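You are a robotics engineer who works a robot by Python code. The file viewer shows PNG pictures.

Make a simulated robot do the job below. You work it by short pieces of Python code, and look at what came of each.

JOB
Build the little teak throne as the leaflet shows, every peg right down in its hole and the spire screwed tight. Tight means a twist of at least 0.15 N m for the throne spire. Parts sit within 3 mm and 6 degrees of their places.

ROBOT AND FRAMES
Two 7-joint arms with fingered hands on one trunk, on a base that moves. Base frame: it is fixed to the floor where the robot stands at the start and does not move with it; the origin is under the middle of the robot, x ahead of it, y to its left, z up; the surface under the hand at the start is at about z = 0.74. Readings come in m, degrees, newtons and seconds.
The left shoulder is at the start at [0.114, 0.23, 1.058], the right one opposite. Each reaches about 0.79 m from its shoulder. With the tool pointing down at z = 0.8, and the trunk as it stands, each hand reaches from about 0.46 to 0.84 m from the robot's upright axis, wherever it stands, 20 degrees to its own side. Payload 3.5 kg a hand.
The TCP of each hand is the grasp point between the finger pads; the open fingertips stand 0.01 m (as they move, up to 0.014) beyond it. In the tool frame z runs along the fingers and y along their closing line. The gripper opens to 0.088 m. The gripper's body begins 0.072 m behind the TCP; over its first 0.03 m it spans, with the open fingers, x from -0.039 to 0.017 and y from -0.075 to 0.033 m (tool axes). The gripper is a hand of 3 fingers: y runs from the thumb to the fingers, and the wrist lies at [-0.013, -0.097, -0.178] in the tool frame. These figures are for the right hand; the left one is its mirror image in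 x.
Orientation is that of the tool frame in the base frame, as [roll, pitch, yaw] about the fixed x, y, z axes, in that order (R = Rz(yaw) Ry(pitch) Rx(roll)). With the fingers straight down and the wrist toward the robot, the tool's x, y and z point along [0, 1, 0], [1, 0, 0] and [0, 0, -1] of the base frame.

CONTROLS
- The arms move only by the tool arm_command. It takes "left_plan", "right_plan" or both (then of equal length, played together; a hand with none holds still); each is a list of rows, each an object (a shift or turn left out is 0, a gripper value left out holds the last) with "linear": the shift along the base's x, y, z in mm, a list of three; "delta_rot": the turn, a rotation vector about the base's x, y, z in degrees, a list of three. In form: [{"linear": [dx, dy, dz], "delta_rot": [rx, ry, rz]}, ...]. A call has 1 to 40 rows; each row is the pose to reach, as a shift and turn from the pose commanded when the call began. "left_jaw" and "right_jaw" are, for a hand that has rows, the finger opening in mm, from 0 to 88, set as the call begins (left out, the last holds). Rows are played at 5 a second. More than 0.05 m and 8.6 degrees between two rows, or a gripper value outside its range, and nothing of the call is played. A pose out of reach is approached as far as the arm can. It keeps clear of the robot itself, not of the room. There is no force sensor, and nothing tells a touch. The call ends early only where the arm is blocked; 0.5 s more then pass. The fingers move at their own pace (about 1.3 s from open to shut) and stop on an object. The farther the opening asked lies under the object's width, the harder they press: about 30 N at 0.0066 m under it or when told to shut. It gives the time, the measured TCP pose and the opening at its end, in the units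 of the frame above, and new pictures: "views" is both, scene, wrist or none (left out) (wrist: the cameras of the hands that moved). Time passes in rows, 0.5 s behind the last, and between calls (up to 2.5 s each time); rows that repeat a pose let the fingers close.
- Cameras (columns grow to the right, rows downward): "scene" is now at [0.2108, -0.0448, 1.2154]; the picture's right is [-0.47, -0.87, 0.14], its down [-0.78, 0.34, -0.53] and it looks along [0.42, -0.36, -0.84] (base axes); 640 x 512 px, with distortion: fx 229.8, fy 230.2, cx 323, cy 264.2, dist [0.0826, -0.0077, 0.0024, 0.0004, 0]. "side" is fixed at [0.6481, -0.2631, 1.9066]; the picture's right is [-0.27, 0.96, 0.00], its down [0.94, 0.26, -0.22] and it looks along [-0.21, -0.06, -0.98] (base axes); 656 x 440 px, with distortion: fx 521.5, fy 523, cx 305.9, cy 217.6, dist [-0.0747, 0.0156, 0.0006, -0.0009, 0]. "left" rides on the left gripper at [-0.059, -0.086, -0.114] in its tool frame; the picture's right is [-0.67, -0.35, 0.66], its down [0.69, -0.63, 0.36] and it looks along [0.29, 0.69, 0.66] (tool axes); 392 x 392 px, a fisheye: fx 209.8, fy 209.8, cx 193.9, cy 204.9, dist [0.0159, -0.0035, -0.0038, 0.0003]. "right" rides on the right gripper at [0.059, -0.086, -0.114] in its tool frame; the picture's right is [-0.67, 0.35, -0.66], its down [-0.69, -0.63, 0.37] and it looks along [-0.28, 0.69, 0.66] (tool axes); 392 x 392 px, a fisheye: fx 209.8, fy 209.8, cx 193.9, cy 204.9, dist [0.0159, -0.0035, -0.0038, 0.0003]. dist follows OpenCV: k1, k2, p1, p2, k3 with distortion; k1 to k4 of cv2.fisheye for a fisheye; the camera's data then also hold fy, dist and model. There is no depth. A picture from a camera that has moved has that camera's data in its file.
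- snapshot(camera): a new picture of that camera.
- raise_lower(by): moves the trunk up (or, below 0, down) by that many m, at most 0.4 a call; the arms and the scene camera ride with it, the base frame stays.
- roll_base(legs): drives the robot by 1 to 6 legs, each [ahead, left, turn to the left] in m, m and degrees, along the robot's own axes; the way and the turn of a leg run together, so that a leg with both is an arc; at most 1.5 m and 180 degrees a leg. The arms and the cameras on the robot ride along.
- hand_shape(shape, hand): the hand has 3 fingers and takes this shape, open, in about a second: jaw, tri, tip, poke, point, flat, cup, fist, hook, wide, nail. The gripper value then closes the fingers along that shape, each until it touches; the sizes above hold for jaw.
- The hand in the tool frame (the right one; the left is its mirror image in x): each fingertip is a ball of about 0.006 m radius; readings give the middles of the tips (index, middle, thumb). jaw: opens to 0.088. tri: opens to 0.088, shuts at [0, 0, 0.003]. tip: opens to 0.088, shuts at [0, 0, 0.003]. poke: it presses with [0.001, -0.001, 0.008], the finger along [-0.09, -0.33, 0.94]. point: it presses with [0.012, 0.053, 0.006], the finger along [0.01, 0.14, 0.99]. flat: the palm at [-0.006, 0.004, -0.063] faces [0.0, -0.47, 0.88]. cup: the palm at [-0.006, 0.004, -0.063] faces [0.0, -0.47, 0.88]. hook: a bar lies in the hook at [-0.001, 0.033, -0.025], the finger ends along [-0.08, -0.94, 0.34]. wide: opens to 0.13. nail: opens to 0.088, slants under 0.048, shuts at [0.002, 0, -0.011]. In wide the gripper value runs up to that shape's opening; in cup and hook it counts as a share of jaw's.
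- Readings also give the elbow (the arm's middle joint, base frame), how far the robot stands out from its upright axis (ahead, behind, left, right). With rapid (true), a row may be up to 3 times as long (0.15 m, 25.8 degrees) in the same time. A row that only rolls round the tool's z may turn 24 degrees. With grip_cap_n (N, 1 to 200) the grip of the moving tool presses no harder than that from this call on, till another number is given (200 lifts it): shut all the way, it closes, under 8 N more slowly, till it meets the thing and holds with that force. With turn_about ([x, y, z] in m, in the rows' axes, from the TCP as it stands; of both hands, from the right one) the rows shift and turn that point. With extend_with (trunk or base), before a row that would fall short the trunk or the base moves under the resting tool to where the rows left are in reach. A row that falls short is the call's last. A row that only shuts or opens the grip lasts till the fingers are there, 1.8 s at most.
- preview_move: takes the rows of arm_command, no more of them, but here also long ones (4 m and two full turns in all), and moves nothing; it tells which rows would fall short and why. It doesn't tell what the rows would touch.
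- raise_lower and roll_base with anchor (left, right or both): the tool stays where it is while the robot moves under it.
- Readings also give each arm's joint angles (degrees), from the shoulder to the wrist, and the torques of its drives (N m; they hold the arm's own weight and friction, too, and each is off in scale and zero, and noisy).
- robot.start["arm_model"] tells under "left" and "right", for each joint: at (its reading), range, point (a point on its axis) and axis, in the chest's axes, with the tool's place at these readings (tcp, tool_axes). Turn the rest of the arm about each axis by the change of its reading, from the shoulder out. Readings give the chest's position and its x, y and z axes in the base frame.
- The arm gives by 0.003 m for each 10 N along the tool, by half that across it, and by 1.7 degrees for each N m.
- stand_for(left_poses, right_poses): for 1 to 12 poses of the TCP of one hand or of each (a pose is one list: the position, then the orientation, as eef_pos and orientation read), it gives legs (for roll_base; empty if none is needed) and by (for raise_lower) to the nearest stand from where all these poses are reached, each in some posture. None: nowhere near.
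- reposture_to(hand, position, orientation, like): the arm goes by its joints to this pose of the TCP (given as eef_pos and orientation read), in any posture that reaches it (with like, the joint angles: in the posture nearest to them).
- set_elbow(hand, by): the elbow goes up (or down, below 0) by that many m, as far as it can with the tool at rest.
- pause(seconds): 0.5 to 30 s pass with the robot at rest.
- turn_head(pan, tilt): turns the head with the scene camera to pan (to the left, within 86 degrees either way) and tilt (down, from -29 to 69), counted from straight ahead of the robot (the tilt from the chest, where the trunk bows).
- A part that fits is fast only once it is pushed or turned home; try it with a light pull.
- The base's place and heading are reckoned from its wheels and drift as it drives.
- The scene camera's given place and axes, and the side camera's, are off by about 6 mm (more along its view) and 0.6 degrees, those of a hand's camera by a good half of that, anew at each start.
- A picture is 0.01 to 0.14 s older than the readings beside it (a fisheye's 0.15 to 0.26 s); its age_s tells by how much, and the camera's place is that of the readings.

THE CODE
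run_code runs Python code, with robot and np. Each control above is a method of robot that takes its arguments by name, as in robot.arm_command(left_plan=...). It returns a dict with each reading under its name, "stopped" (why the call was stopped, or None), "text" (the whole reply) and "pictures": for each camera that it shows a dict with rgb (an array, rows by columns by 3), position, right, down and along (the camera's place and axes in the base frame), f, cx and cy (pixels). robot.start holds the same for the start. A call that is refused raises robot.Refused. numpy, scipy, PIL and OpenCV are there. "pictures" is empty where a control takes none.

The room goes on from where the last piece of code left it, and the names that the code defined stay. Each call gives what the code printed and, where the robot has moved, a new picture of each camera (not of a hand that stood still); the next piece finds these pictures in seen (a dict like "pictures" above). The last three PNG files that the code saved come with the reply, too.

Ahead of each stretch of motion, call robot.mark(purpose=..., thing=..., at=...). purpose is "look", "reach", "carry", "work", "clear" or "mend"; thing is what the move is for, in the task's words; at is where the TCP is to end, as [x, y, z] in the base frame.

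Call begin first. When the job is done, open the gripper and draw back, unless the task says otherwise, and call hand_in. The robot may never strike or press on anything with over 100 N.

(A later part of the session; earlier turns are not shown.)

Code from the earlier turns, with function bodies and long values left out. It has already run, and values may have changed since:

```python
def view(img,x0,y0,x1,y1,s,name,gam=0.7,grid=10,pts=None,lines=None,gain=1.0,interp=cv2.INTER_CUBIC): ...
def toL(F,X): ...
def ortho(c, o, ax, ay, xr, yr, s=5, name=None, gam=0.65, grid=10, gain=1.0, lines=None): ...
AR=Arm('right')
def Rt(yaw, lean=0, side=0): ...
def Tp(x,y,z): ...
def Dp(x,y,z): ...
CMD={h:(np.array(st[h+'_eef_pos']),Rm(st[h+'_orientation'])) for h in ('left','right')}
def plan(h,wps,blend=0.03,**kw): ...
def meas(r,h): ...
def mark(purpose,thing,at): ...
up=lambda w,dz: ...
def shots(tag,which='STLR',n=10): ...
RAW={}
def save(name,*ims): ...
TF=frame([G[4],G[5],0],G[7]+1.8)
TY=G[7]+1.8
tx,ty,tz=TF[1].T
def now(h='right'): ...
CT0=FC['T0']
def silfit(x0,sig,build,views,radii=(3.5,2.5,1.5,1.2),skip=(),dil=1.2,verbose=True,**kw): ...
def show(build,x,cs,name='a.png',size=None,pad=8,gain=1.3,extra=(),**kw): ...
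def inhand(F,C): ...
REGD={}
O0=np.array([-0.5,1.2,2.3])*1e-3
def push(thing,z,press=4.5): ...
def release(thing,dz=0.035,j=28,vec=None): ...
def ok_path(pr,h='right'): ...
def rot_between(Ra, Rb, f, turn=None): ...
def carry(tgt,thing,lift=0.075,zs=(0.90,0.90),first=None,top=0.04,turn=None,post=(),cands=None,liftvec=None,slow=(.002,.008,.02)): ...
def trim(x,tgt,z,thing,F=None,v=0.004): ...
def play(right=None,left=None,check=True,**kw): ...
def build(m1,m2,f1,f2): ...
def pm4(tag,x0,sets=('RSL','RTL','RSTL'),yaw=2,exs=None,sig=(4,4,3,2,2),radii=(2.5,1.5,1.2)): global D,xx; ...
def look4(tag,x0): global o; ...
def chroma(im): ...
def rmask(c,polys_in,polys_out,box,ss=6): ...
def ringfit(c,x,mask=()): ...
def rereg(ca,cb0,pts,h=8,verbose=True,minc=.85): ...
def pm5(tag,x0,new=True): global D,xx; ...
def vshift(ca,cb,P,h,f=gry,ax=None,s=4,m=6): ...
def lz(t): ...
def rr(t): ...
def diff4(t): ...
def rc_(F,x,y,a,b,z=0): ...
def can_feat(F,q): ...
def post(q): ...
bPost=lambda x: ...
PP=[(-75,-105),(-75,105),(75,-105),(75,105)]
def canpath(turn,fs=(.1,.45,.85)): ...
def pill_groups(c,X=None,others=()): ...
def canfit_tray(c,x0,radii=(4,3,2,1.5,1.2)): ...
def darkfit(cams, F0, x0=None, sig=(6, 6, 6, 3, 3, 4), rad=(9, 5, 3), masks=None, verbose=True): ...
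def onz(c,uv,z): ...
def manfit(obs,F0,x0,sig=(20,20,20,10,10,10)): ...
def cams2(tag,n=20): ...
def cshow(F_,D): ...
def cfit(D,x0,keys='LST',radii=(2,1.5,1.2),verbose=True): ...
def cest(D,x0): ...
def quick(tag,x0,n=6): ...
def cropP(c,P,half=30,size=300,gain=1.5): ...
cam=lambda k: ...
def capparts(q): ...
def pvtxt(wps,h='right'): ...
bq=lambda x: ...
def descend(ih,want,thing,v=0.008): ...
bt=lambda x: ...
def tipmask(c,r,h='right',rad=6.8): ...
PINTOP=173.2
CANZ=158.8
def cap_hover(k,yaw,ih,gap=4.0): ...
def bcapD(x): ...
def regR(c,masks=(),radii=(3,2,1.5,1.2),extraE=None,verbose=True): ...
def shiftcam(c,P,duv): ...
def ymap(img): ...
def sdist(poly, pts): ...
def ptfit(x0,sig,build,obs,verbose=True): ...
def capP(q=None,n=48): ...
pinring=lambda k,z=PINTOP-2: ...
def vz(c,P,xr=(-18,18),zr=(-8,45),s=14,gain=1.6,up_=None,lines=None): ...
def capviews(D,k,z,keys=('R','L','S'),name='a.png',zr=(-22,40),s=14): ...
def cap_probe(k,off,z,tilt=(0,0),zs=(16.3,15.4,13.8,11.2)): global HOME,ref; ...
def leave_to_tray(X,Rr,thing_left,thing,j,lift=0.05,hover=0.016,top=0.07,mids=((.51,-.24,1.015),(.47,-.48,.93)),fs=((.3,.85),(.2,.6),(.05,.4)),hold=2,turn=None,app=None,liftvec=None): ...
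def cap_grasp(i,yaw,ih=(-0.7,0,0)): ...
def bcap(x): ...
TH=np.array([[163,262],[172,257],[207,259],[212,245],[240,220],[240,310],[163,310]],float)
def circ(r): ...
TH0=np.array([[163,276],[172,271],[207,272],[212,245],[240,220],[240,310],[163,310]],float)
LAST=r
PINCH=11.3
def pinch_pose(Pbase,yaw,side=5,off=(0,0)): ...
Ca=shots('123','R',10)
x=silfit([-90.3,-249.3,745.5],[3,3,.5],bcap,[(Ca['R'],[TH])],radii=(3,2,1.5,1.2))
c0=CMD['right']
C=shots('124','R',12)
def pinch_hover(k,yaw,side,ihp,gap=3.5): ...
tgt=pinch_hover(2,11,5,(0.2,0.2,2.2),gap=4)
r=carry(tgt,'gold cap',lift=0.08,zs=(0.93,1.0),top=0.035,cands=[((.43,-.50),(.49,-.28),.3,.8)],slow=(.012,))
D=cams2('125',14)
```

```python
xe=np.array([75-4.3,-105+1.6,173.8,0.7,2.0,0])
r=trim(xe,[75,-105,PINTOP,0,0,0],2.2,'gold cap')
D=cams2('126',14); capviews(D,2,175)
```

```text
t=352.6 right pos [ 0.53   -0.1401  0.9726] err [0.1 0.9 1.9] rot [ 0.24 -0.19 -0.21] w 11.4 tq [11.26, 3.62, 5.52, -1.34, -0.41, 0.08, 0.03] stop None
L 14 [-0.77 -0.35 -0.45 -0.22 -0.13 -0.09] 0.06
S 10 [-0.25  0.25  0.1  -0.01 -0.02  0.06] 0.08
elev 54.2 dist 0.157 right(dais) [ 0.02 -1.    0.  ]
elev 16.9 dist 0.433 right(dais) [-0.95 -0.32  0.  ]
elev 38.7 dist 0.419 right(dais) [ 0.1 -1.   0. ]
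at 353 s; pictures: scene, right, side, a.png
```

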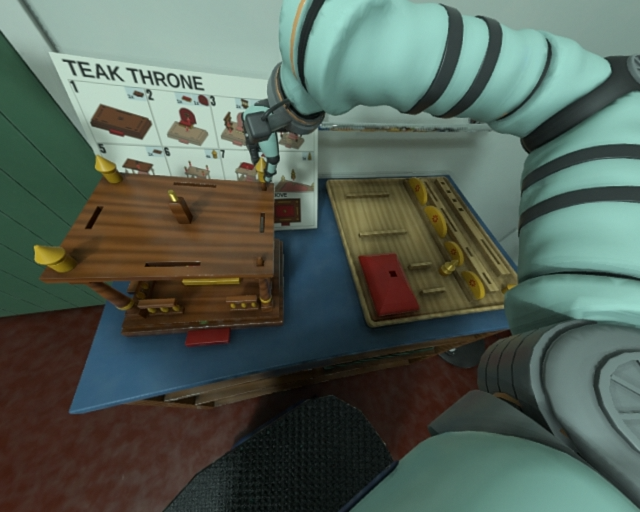

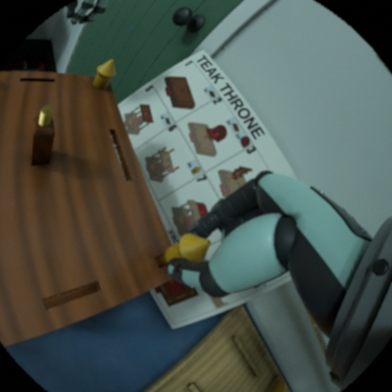

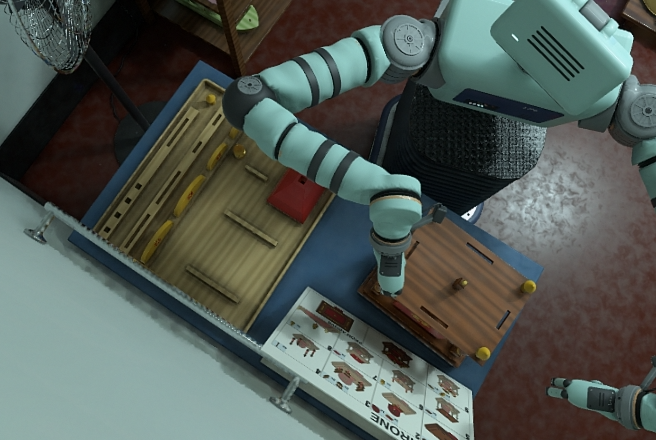

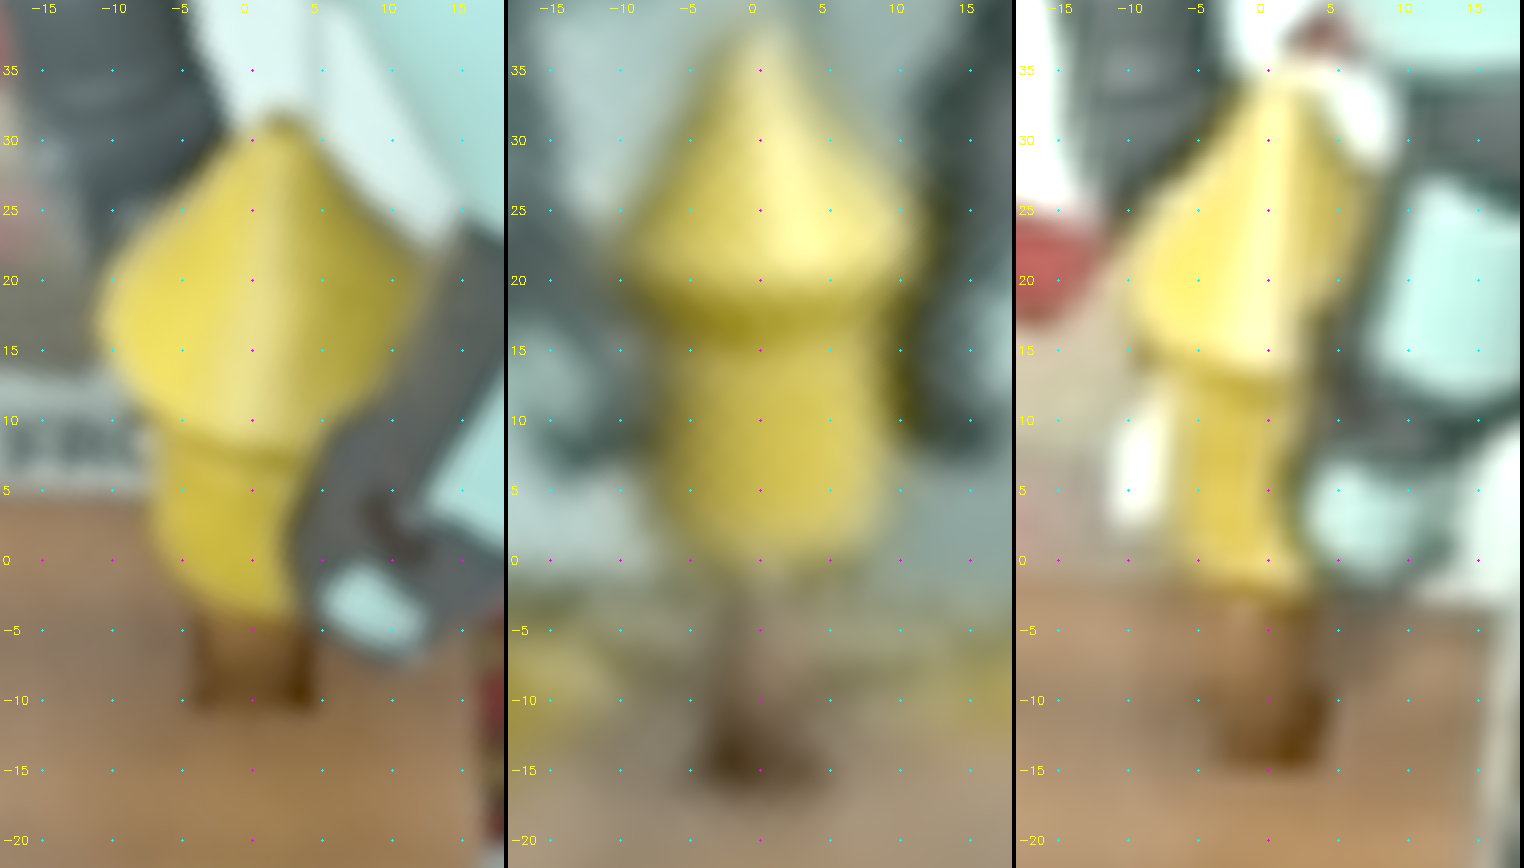

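```python
r=cap_probe(2,(0.6,-1.3),177.0,zs=(16.6,15.4,13.6,11.0))
D=cams2('127',10); capviews(D,2,170)
```

```text
t=353.7 right pos [ 0.5279 -0.1393  0.966 ] err [-1.9  0.2  2.5] rot [ 0.24 -0.19 -0.21] w 11.4 tq [10.6, 3.08, 5.59, -1.76, -0.4, 0.11, -0.02] stop None
F [ 2.03  0.8  -0.32 -0.07  0.28  0.11] [[0.5, 10.9, 3.0], [-7.2, -1.8, -48.5], [1.3, -12.9, 1.5]]
L 14 [-0.61 -0.23 -0.42 -0.22 -0.12 -0.1 ] 0.05
S 10 [-0.18  0.53  0.07 -0.02 -0.    0.04] 0.08
elev 54.2 dist 0.157 right(dais) [-0. -1.  0.]
elev 17.5 dist 0.435 right(dais) [-0.95 -0.32  0.  ]
elev 39.2 dist 0.422 right(dais) [ 0.1 -1.   0. ]
at 354 s; pictures: scene, right, side, a.png
```

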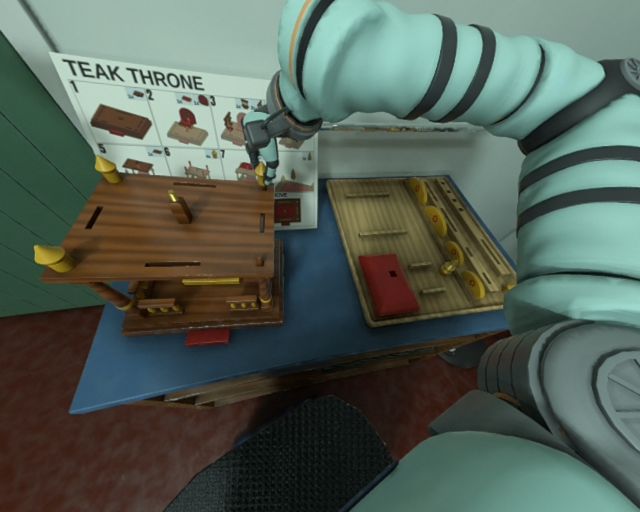

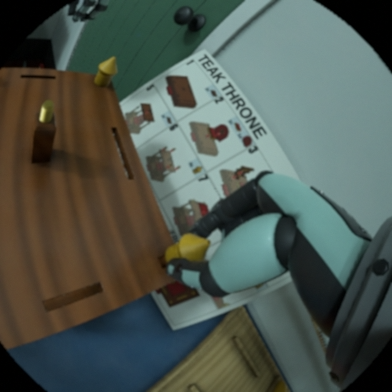

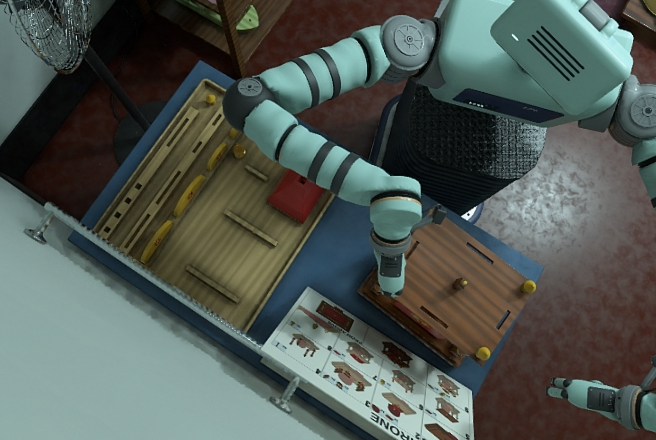

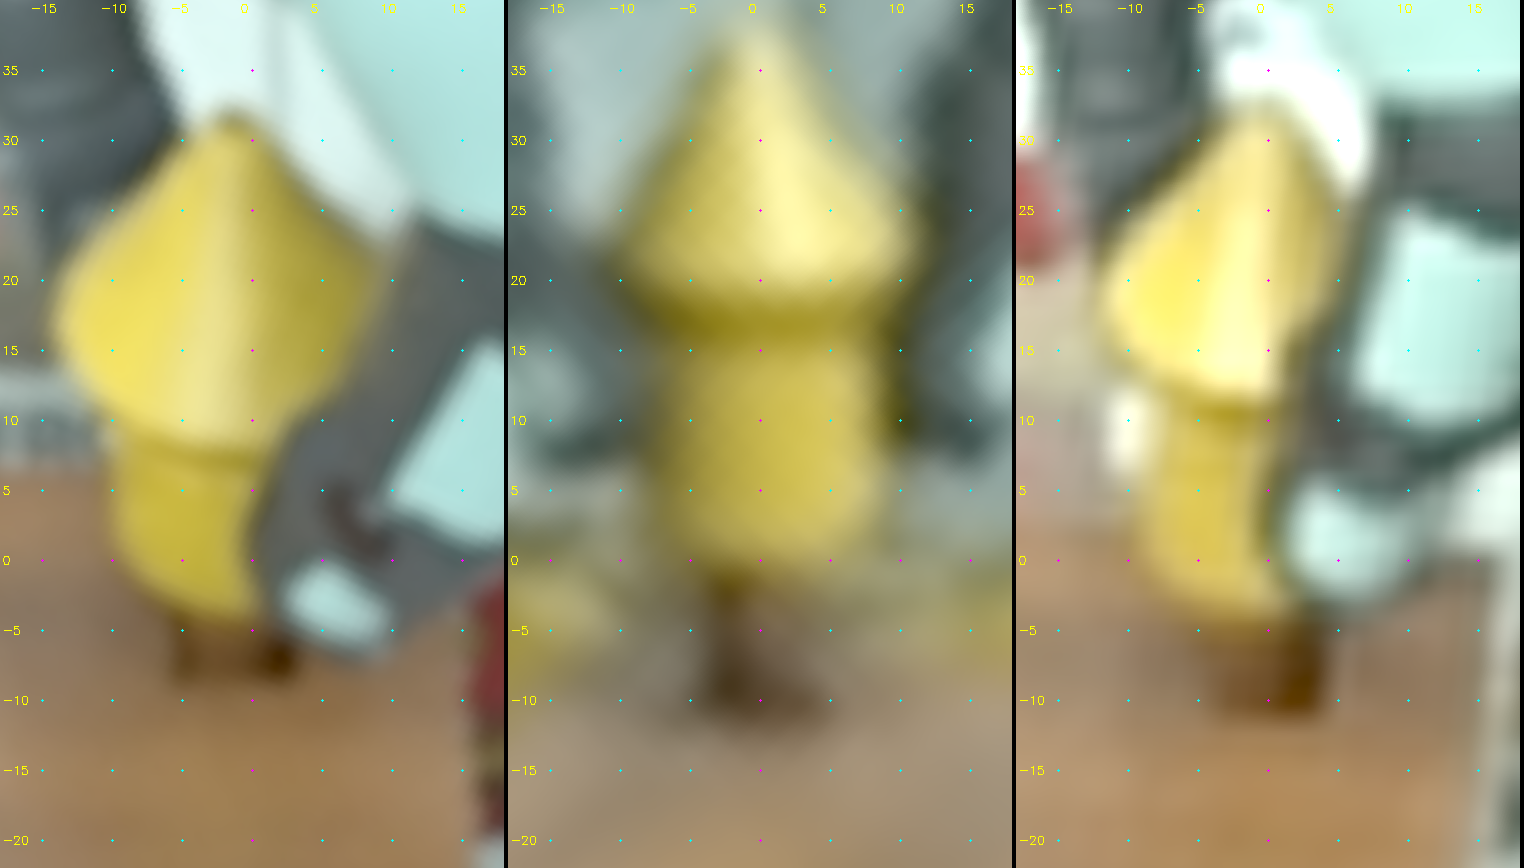

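```python
push('gold cap',11.0,4.3)
D=cams2('128',10); capviews(D,2,CANZ,zr=(-15,40))
```

```text
t=355.0 right pos [ 0.5283 -0.1382  0.9518] err [-1.5  1.3  3.6] rot [ 0.16 -0.3  -0.21] w 11.4 tq [9.05, 3.81, 4.48, -1.01, -0.27, 0.01, -0.08] stop None
press F [-0.25 -1.73 -3.87  0.31 -0.21  0.22]
L 14 [-0.22 -0.45 -0.23 -0.17 -0.09 -0.11] 0.06
S 9 [-0.43  0.69  0.03 -0.03 -0.03  0.02] 0.08
elev 53.5 dist 0.156 right(dais) [-0.01 -1.    0.  ]
elev 18.9 dist 0.439 right(dais) [-0.95 -0.32  0.  ]
elev 40.3 dist 0.43 right(dais) [ 0.1 -1.   0. ]
at 355 s; pictures: scene, right, side, a.png
```

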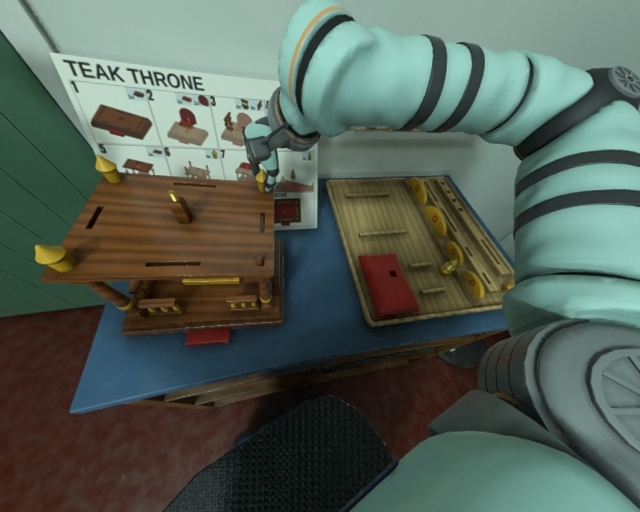

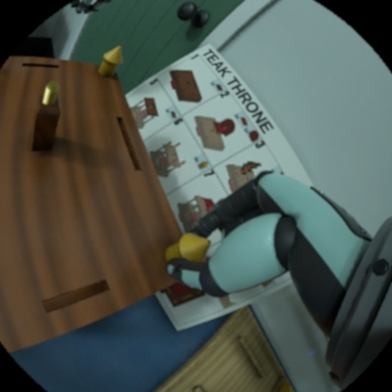

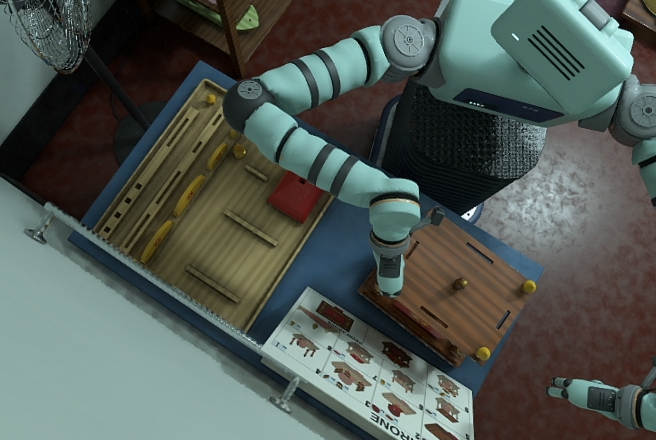

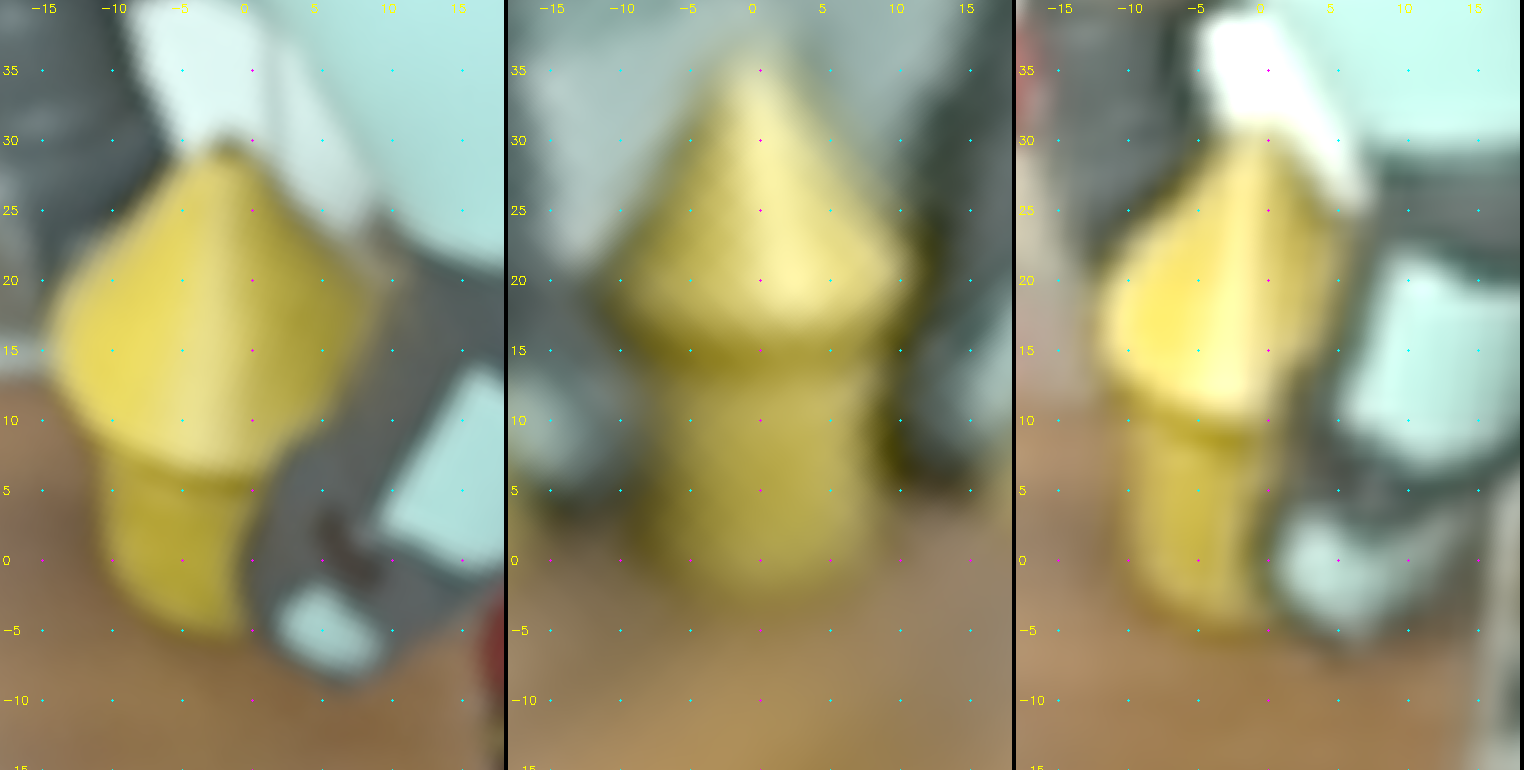

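```python
ims=[ortho(c,Tp(0,0,745.5),tx,ty,(-330,-220),(-320,-200),s=4.6,gain=1.6) for c in (D['T'],cam('R11'),cam('R10'))]
save('a.png',*ims)
ims=[ortho(c,Tp(0,0,764),tx,ty,(-330,-220),(-320,-200),s=4.6,gain=1.6) for c in (D['T'],cam('R11'),C116s)] if 'C116s' in globals() else [ortho(c,Tp(0,0,764),tx,ty,(-330,-220),(-320,-200),s=4.6,gain=1.6) for c in (D['T'],cam('R11'),REGD['S116'][1])]
save('b.png',*ims)
for k in ('R11','R10'): print(toL(TF,RAW[k].p).round(3))
```

```text
[-0.103 -0.184  0.965]
[-0.113 -0.184  1.   ]
at 355 s; pictures: a.png, b.png
```

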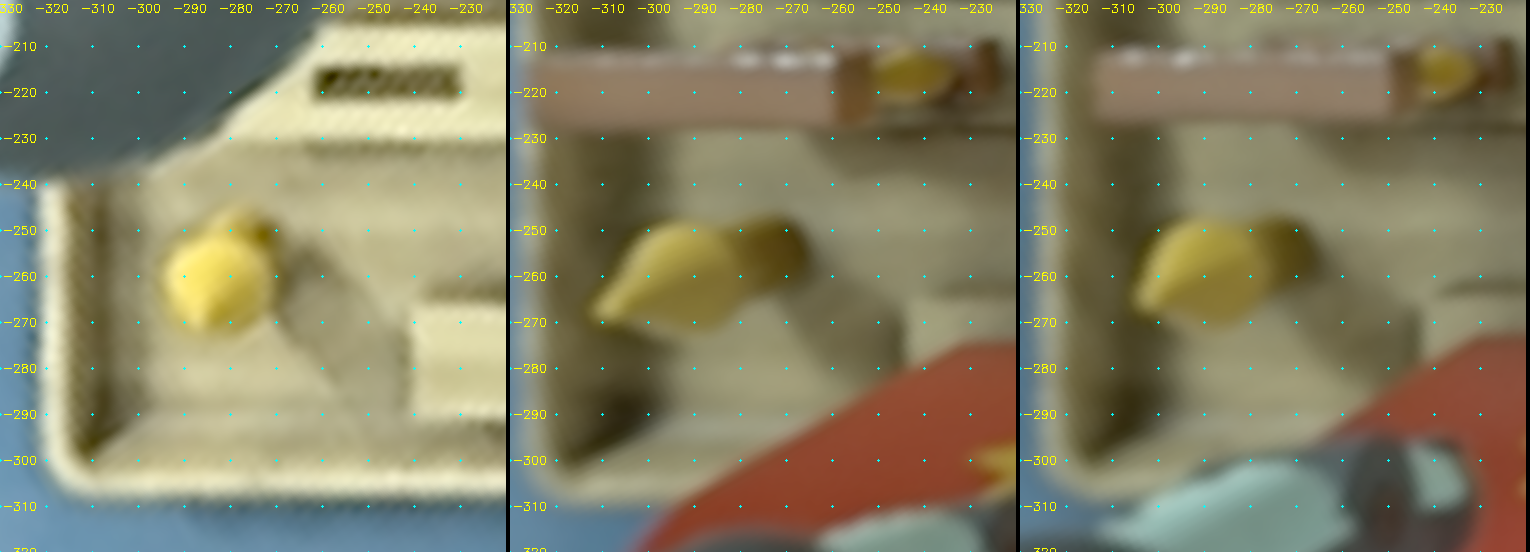

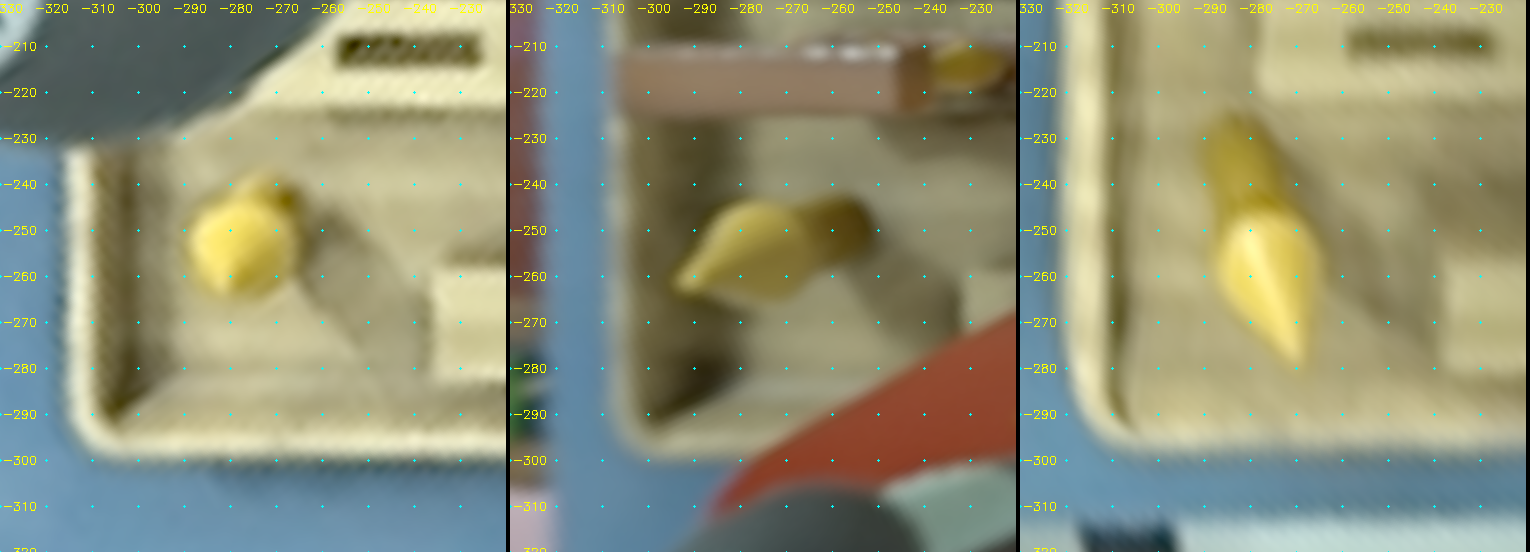

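```python
r=release('gold cap',0.046,j=31)
X,Rr=pinch_pose(Tp(-275.0,-254.5,745.5),TY+42,5,(-0.3,-0.5))
r=leave_to_tray(X,Rr,'gold cap','gold cap',31,lift=0.008,hold=0,mids=((.46,-.29,1.0),(.29,-.54,.92)),top=.08)
C=cams2('129',12)
x=silfit([-275,-254.5,745.5],[4,4,.5],bcap,[(C['R'],[TH0-[0,3]])],radii=(4,3,2,1.5,1.2))
ihp=inhand((bcap(x)[0][0]+[0,0,PINCH/1000],np.eye(3)),C)[0]*1000; print(ihp.round(1),(toL(TF,now()[0])*1000).round(1),(np.array(r['right_fingertips'])*1000).round(1).tolist())
show(bcap,x,[C['R']],size=700,gain=2,pad=25)
save('b.png',vz(C['L'],Dp(75,-105,CANZ),zr=(-15,40),s=12),vz(C['S'],Dp(75,-105,CANZ),zr=(-15,40),s=12))
```

```text
t=357.4 right pos [ 0.5308 -0.1391  0.9975] err [1.  0.4 3.3] rot [ 0.02 -0.13 -0.2 ] w 29.4 tq [10.56, 2.68, 5.46, -1.65, -0.47, 0.14, 0.0] stop None
t=363.0 right pos [ 0.199  -0.6179  0.7762] err [0.2 2.  2.7] rot [-0.05 -0.13 -0.15] w 29.4 tq [-3.16, 10.56, 3.87, 3.53, 0.16, 0.43, 0.01] stop None
20 [-13.3, 40.6, 73.1, 91.8, 136.8, -137.5, -9.6]
L 14 [ 0.07 -0.11 -0.24 -0.15 -0.06 -0.05] 0.06
S 12 [-0.81  0.46  0.02 -0.   -0.07  0.02] 0.06
fit [-274.28 -253.77  745.36]
[-2.1 -1.2 19. ] [-273.8 -252.6  775.7] [[-0.5, 21.9, 4.3], [-7.1, -2.3, -39.3], [0.8, -23.2, 2.9]]
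elev 19.0 dist 0.437 right(dais) [-0.95 -0.32  0.  ]
elev 40.2 dist 0.431 right(dais) [ 0.1  -0.99  0.  ]
at 363 s; pictures: scene, right, side, a.png, b.png
```

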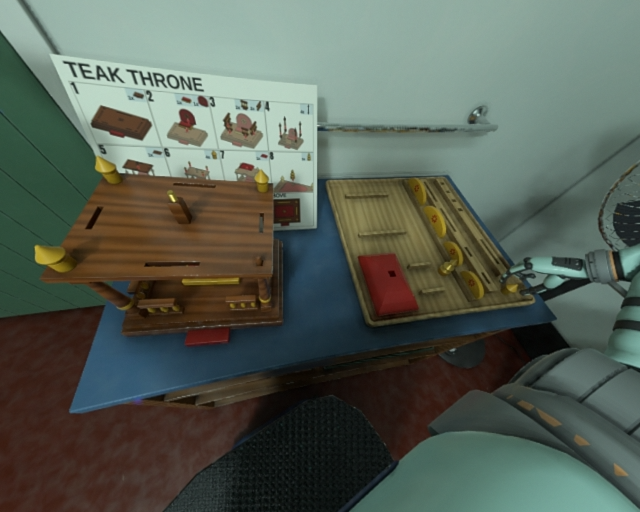

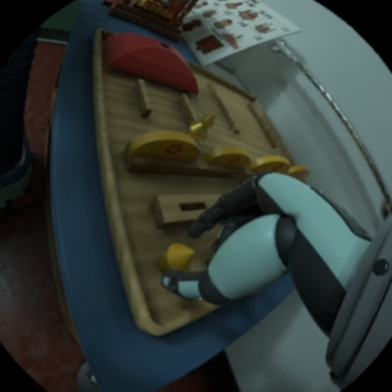

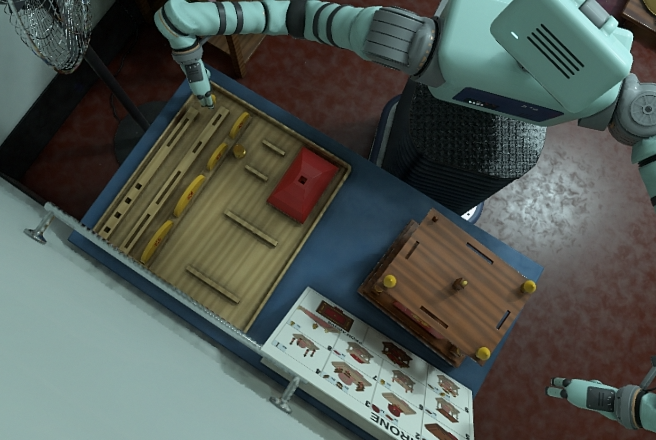

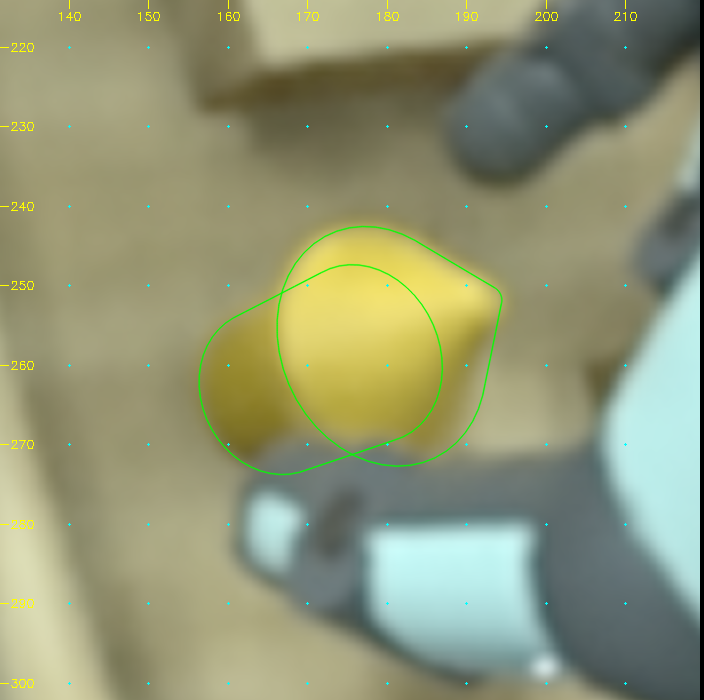

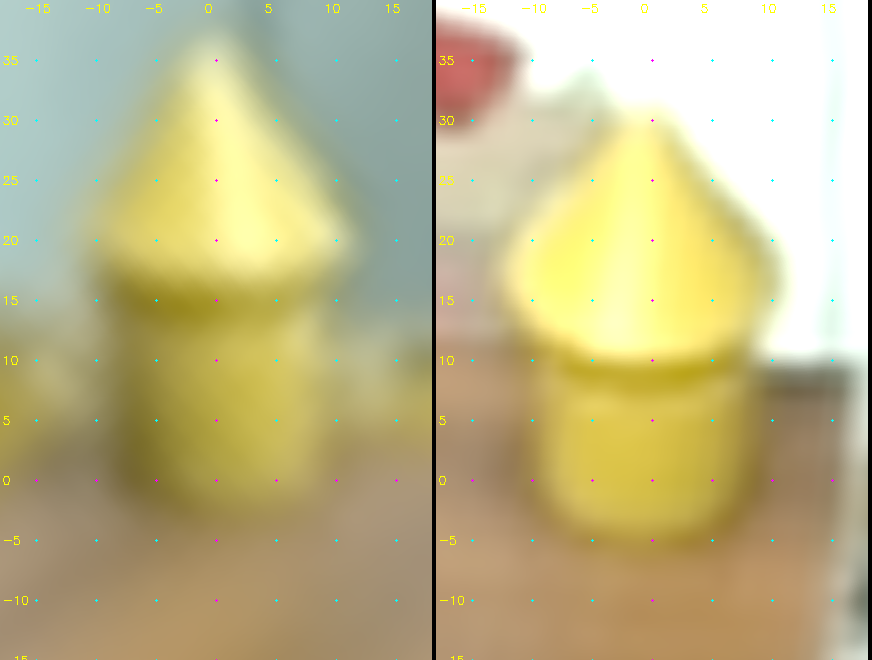

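```python
c0=CMD['right']
for yaw in (0,10,25,40):
    tgt=pinch_hover(0,yaw,5,(0.2,0.2,2.5),gap=4)
    mids=[(np.array([.29,-.52,.93]),rot_between(c0[1],tgt[1],.3)),(np.array([.38,-.27,1.0]),rot_between(c0[1],tgt[1],.8))]
    pr=plan('right',[up(c0,.07)]+mids+[up(tgt,.035),tgt,up(tgt,-.024)],[.04,.1,.1,.025,0]); print(yaw,len(pr),ok_path(pr))
descend((-2.1,-1.2,18.9),(-0.2,-0.3,3.2),'gold cap',v=.006)
C=shots('130','R',10)
x=silfit([-274.3,-253.8,745.4],[3,3,.5],bcap,[(C['R'],[TH0-[0,5]])],radii=(3,2,1.5,1.2))
ihp=inhand((bcap(x)[0][0]+[0,0,PINCH/1000],np.eye(3)),C)[0]*1000; print(ihp.round(1))
show(bcap,x,[C['R']],size=600,gain=2,pad=25)
```

```text
0 21 (False, 'right hand would fall short: row 18, 19, 20, 21 (row 18: joint 2 at its end (1 is at the shoulder); short by 0.006 m and 0.0 degrees; the last pose is in reach with the trunk moved by -0.05 m; with extend_with the robot looks for a place from which the rows are in reach)')
10 21 (True, 'every row is in reach')
25 21 (True, 'every row is in reach')
40 21 (True, 'every row is in reach')
t=364.7 right pos [ 0.1969 -0.6198  0.7595] err [-1.3  1.   1.8] rot [ 0.04 -0.09 -0.15] w 29.4 tq [-2.92, 10.5, 3.8, 3.34, 0.17, 0.41, -0.03] stop None
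fit [-275.68 -254.35  745.3 ]
[-0.7 -1.   2.3]
at 365 s; pictures: scene, right, side, a.png
```

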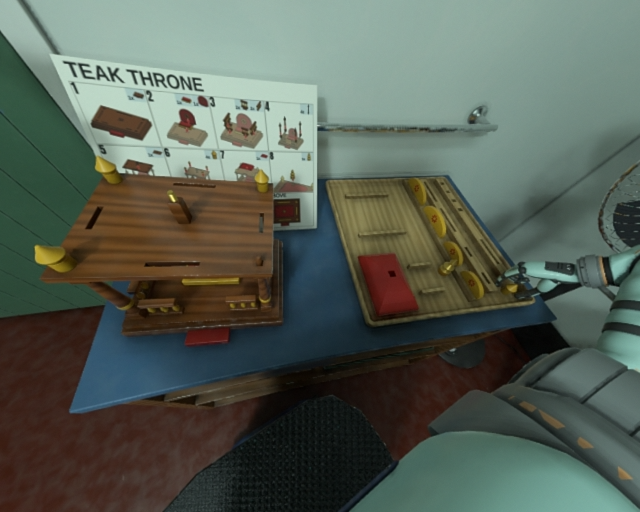

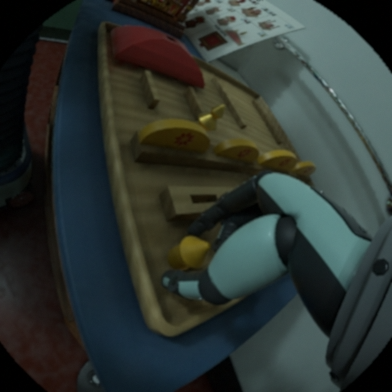

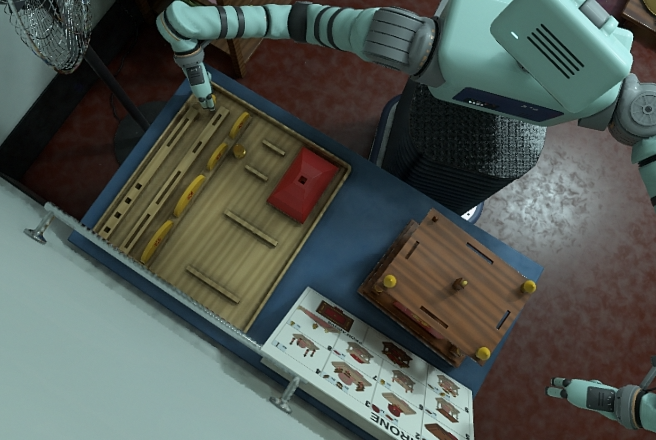

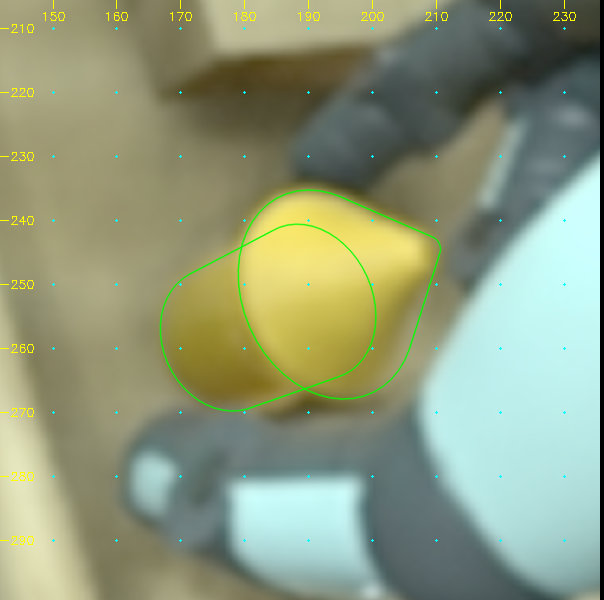

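```python
c0=CMD['right']; mark('reach','gold cap',meas(LAST,'right')[0])
r=play(right=[c0]*4,rj=0,grip_cap_n=7); print((np.array(r['right_fingertips'])*1000).round(1).tolist())
Ca=shots('131','R',10)
x=silfit([-275.5,-254.3,745.4],[3,3,.5],bcap,[(Ca['R'],[TH])],radii=(3,2,1.5,1.2))
ihp=inhand((bcap(x)[0][0]+[0,0,PINCH/1000],np.eye(3)),Ca)[0]*1000; print(ihp.round(1))
show(bcap,x,[Ca['R']],size=600,gain=2,pad=25)
print(r['right_elbow'],[a for a in dir(AR) if not a.startswith('_')])
```

```text
t=366.8 right pos [ 0.197  -0.6198  0.7596] err [-1.2  1.   1.9] rot [-0.05 -0.13 -0.15] w 0.0 tq [-3.35, 11.12, 3.98, 3.36, 0.21, 0.35, -0.04] stop None
[[2.0, 1.4, 2.8], [-6.6, -2.9, -41.3], [-0.6, -4.8, 2.4]]
fit [-273.82 -255.07  745.47]
[-2.3 -0.1  2.1]
[-0.0138, -0.4518, 0.8379] ['R0', 'at', 'ax', 'fk', 'h', 'ik', 'jac', 'pt', 'rg', 'tcp']
at 367 s; pictures: scene, right, side, a.png
```

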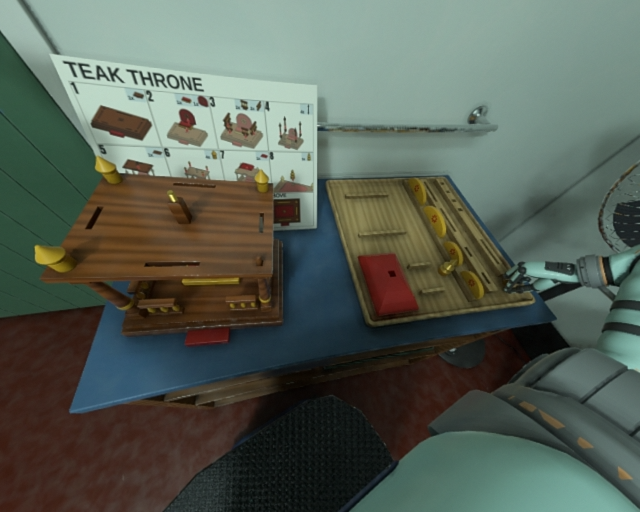

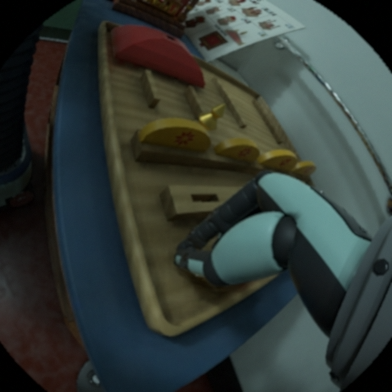

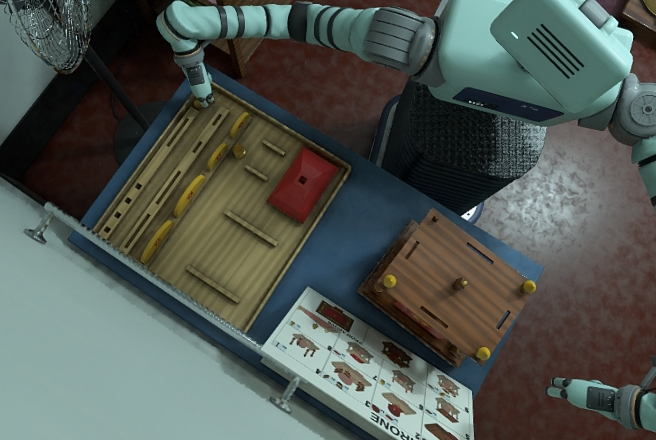

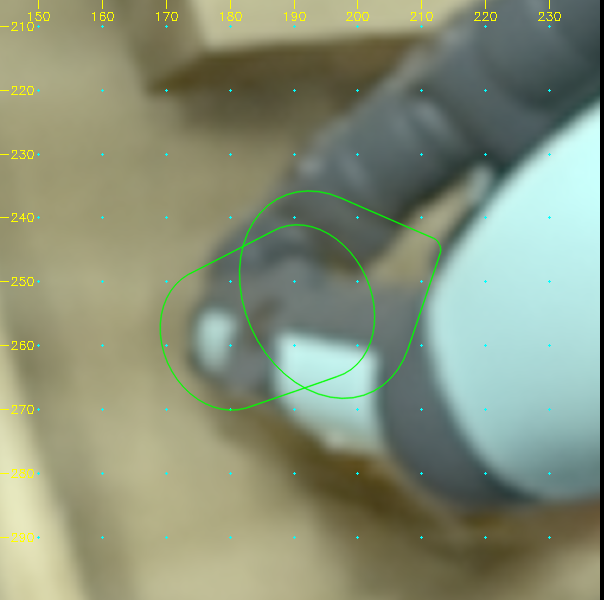

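```python
C=shots('131','STR',25)
save('a.png',view(C['S'].img,490,260,550,320,12,None,gam=.6,gain=1.6),view(C['T'].img,180,70,240,130,12,None,gam=.6,gain=1.6))
save('b.png',view(C['R'].img,150,220,270,330,8,None,gam=.5,gain=2,grid=10))
```

```text
at 367 s; pictures: a.png, b.png
```

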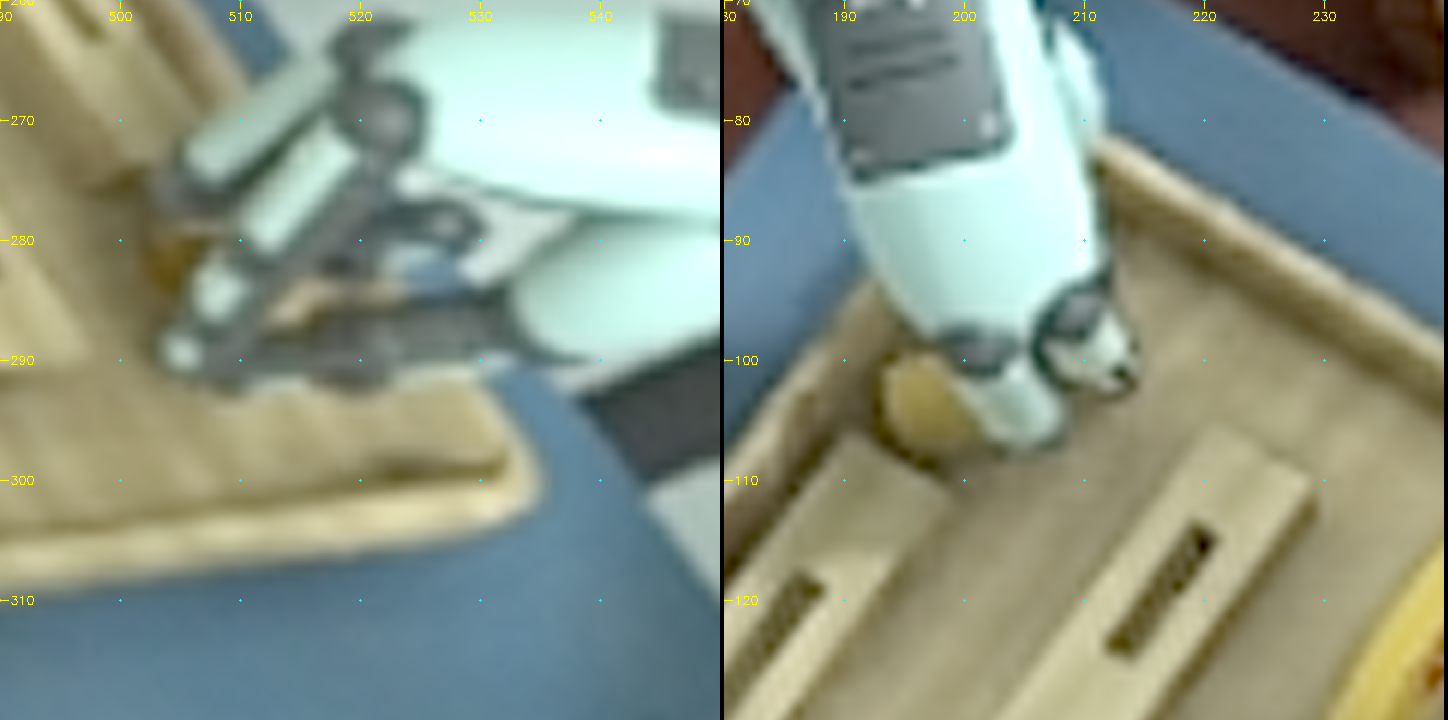

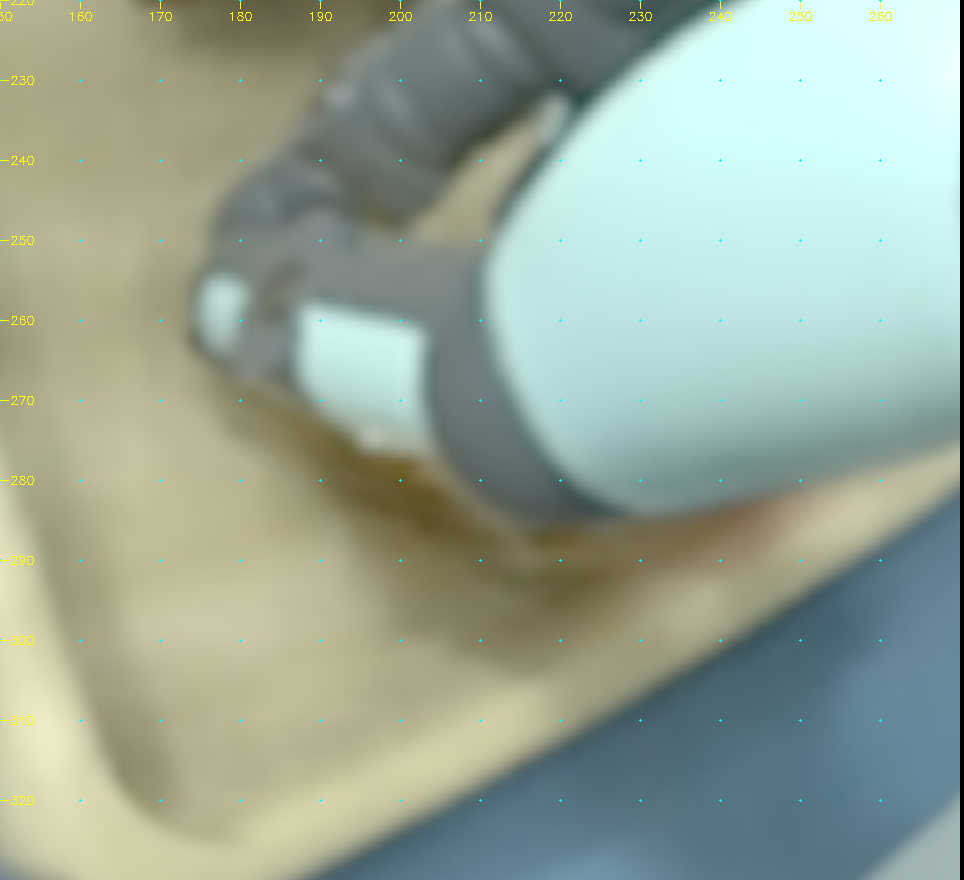

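```python
Tm=CT0.copy(); Tm.img=C['T'].img
print((toL(TF,Tm.onz(np.array([[197.3,103.3]]),.7665)[0])*1000).round(1), (toL(TF,Tm.onz(np.array([[210.4,98.2]]),.7665)[0])*1000).round(1))
x=[-252,-276,745.5]
show(bcap,x,[Tm,C['S'],C['R']],gain=1.7,pad=15)
```

```text
[-249.2 -271.5  766.5] [-276.4 -252.9  766.5]
at 367 s; pictures: a.png
```

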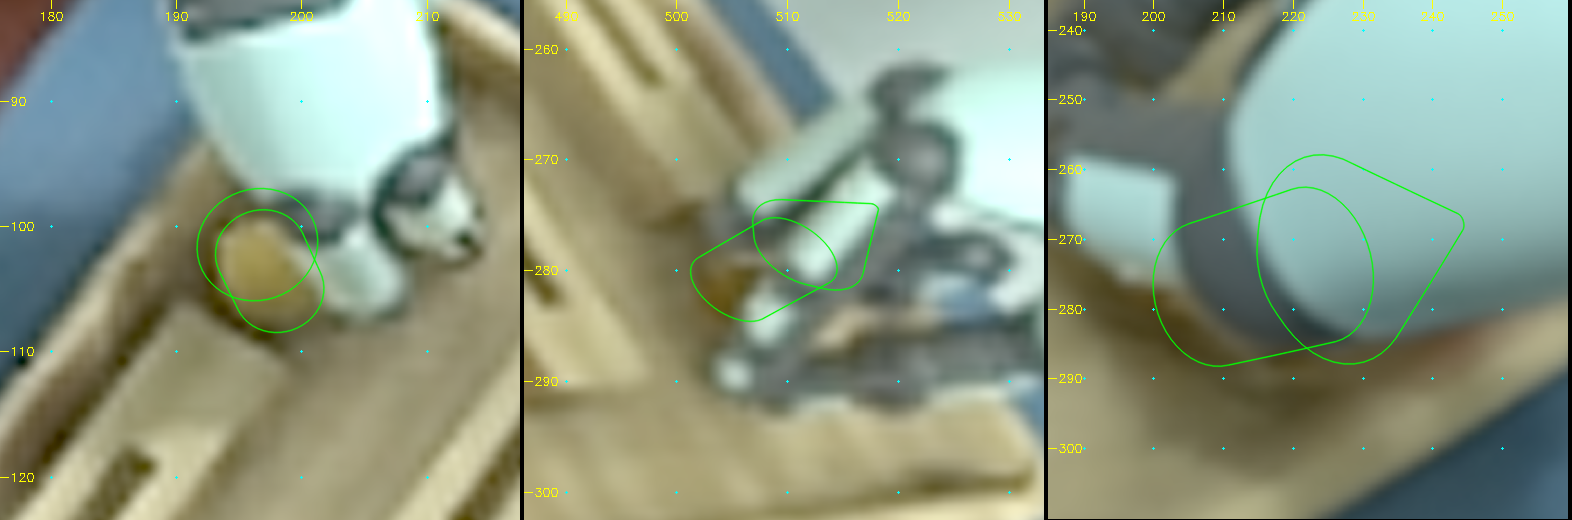

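```python
print([l for l in LAST['text'].split('\n') if 'allow' in l],LAST['right_joint angles'])
c0=CMD['right']
for th in (70,80,90,100,-80,-90):
    X,Rr=pinch_pose(Tp(-249,-271.5,745.5),TY+th,5,(0.8,-0.5)); g=(X-O0,Rr)
    pr=plan('right',[up(c0,.045),up(g,.045),g],[.015,.015]); print(th,len(pr),ok_path(pr))
```

```text
["right joints allow a turn about the tool's z of: [250.0, -50.0]"] [-11.9, 39.0, 72.8, 90.8, 134.4, -137.6, -11.9]
70 9 (True, 'every row is in reach')
80 10 (True, 'every row is in reach')
90 12 (True, 'every row is in reach')
100 13 (False, 'right hand would fall short: row 9, 10, 11 (row 9: joint 5 at its end (1 is at the shoulder); short by 0.002 m and 5.0 degrees; another posture of the arm reaches the last pose; with extend_with the robot looks for a place from which the rows are in reach)')
-80 21 (True, 'every row is in reach')
-90 22 (True, 'every row is in reach')
at 367 s; pictures: scene, side
```

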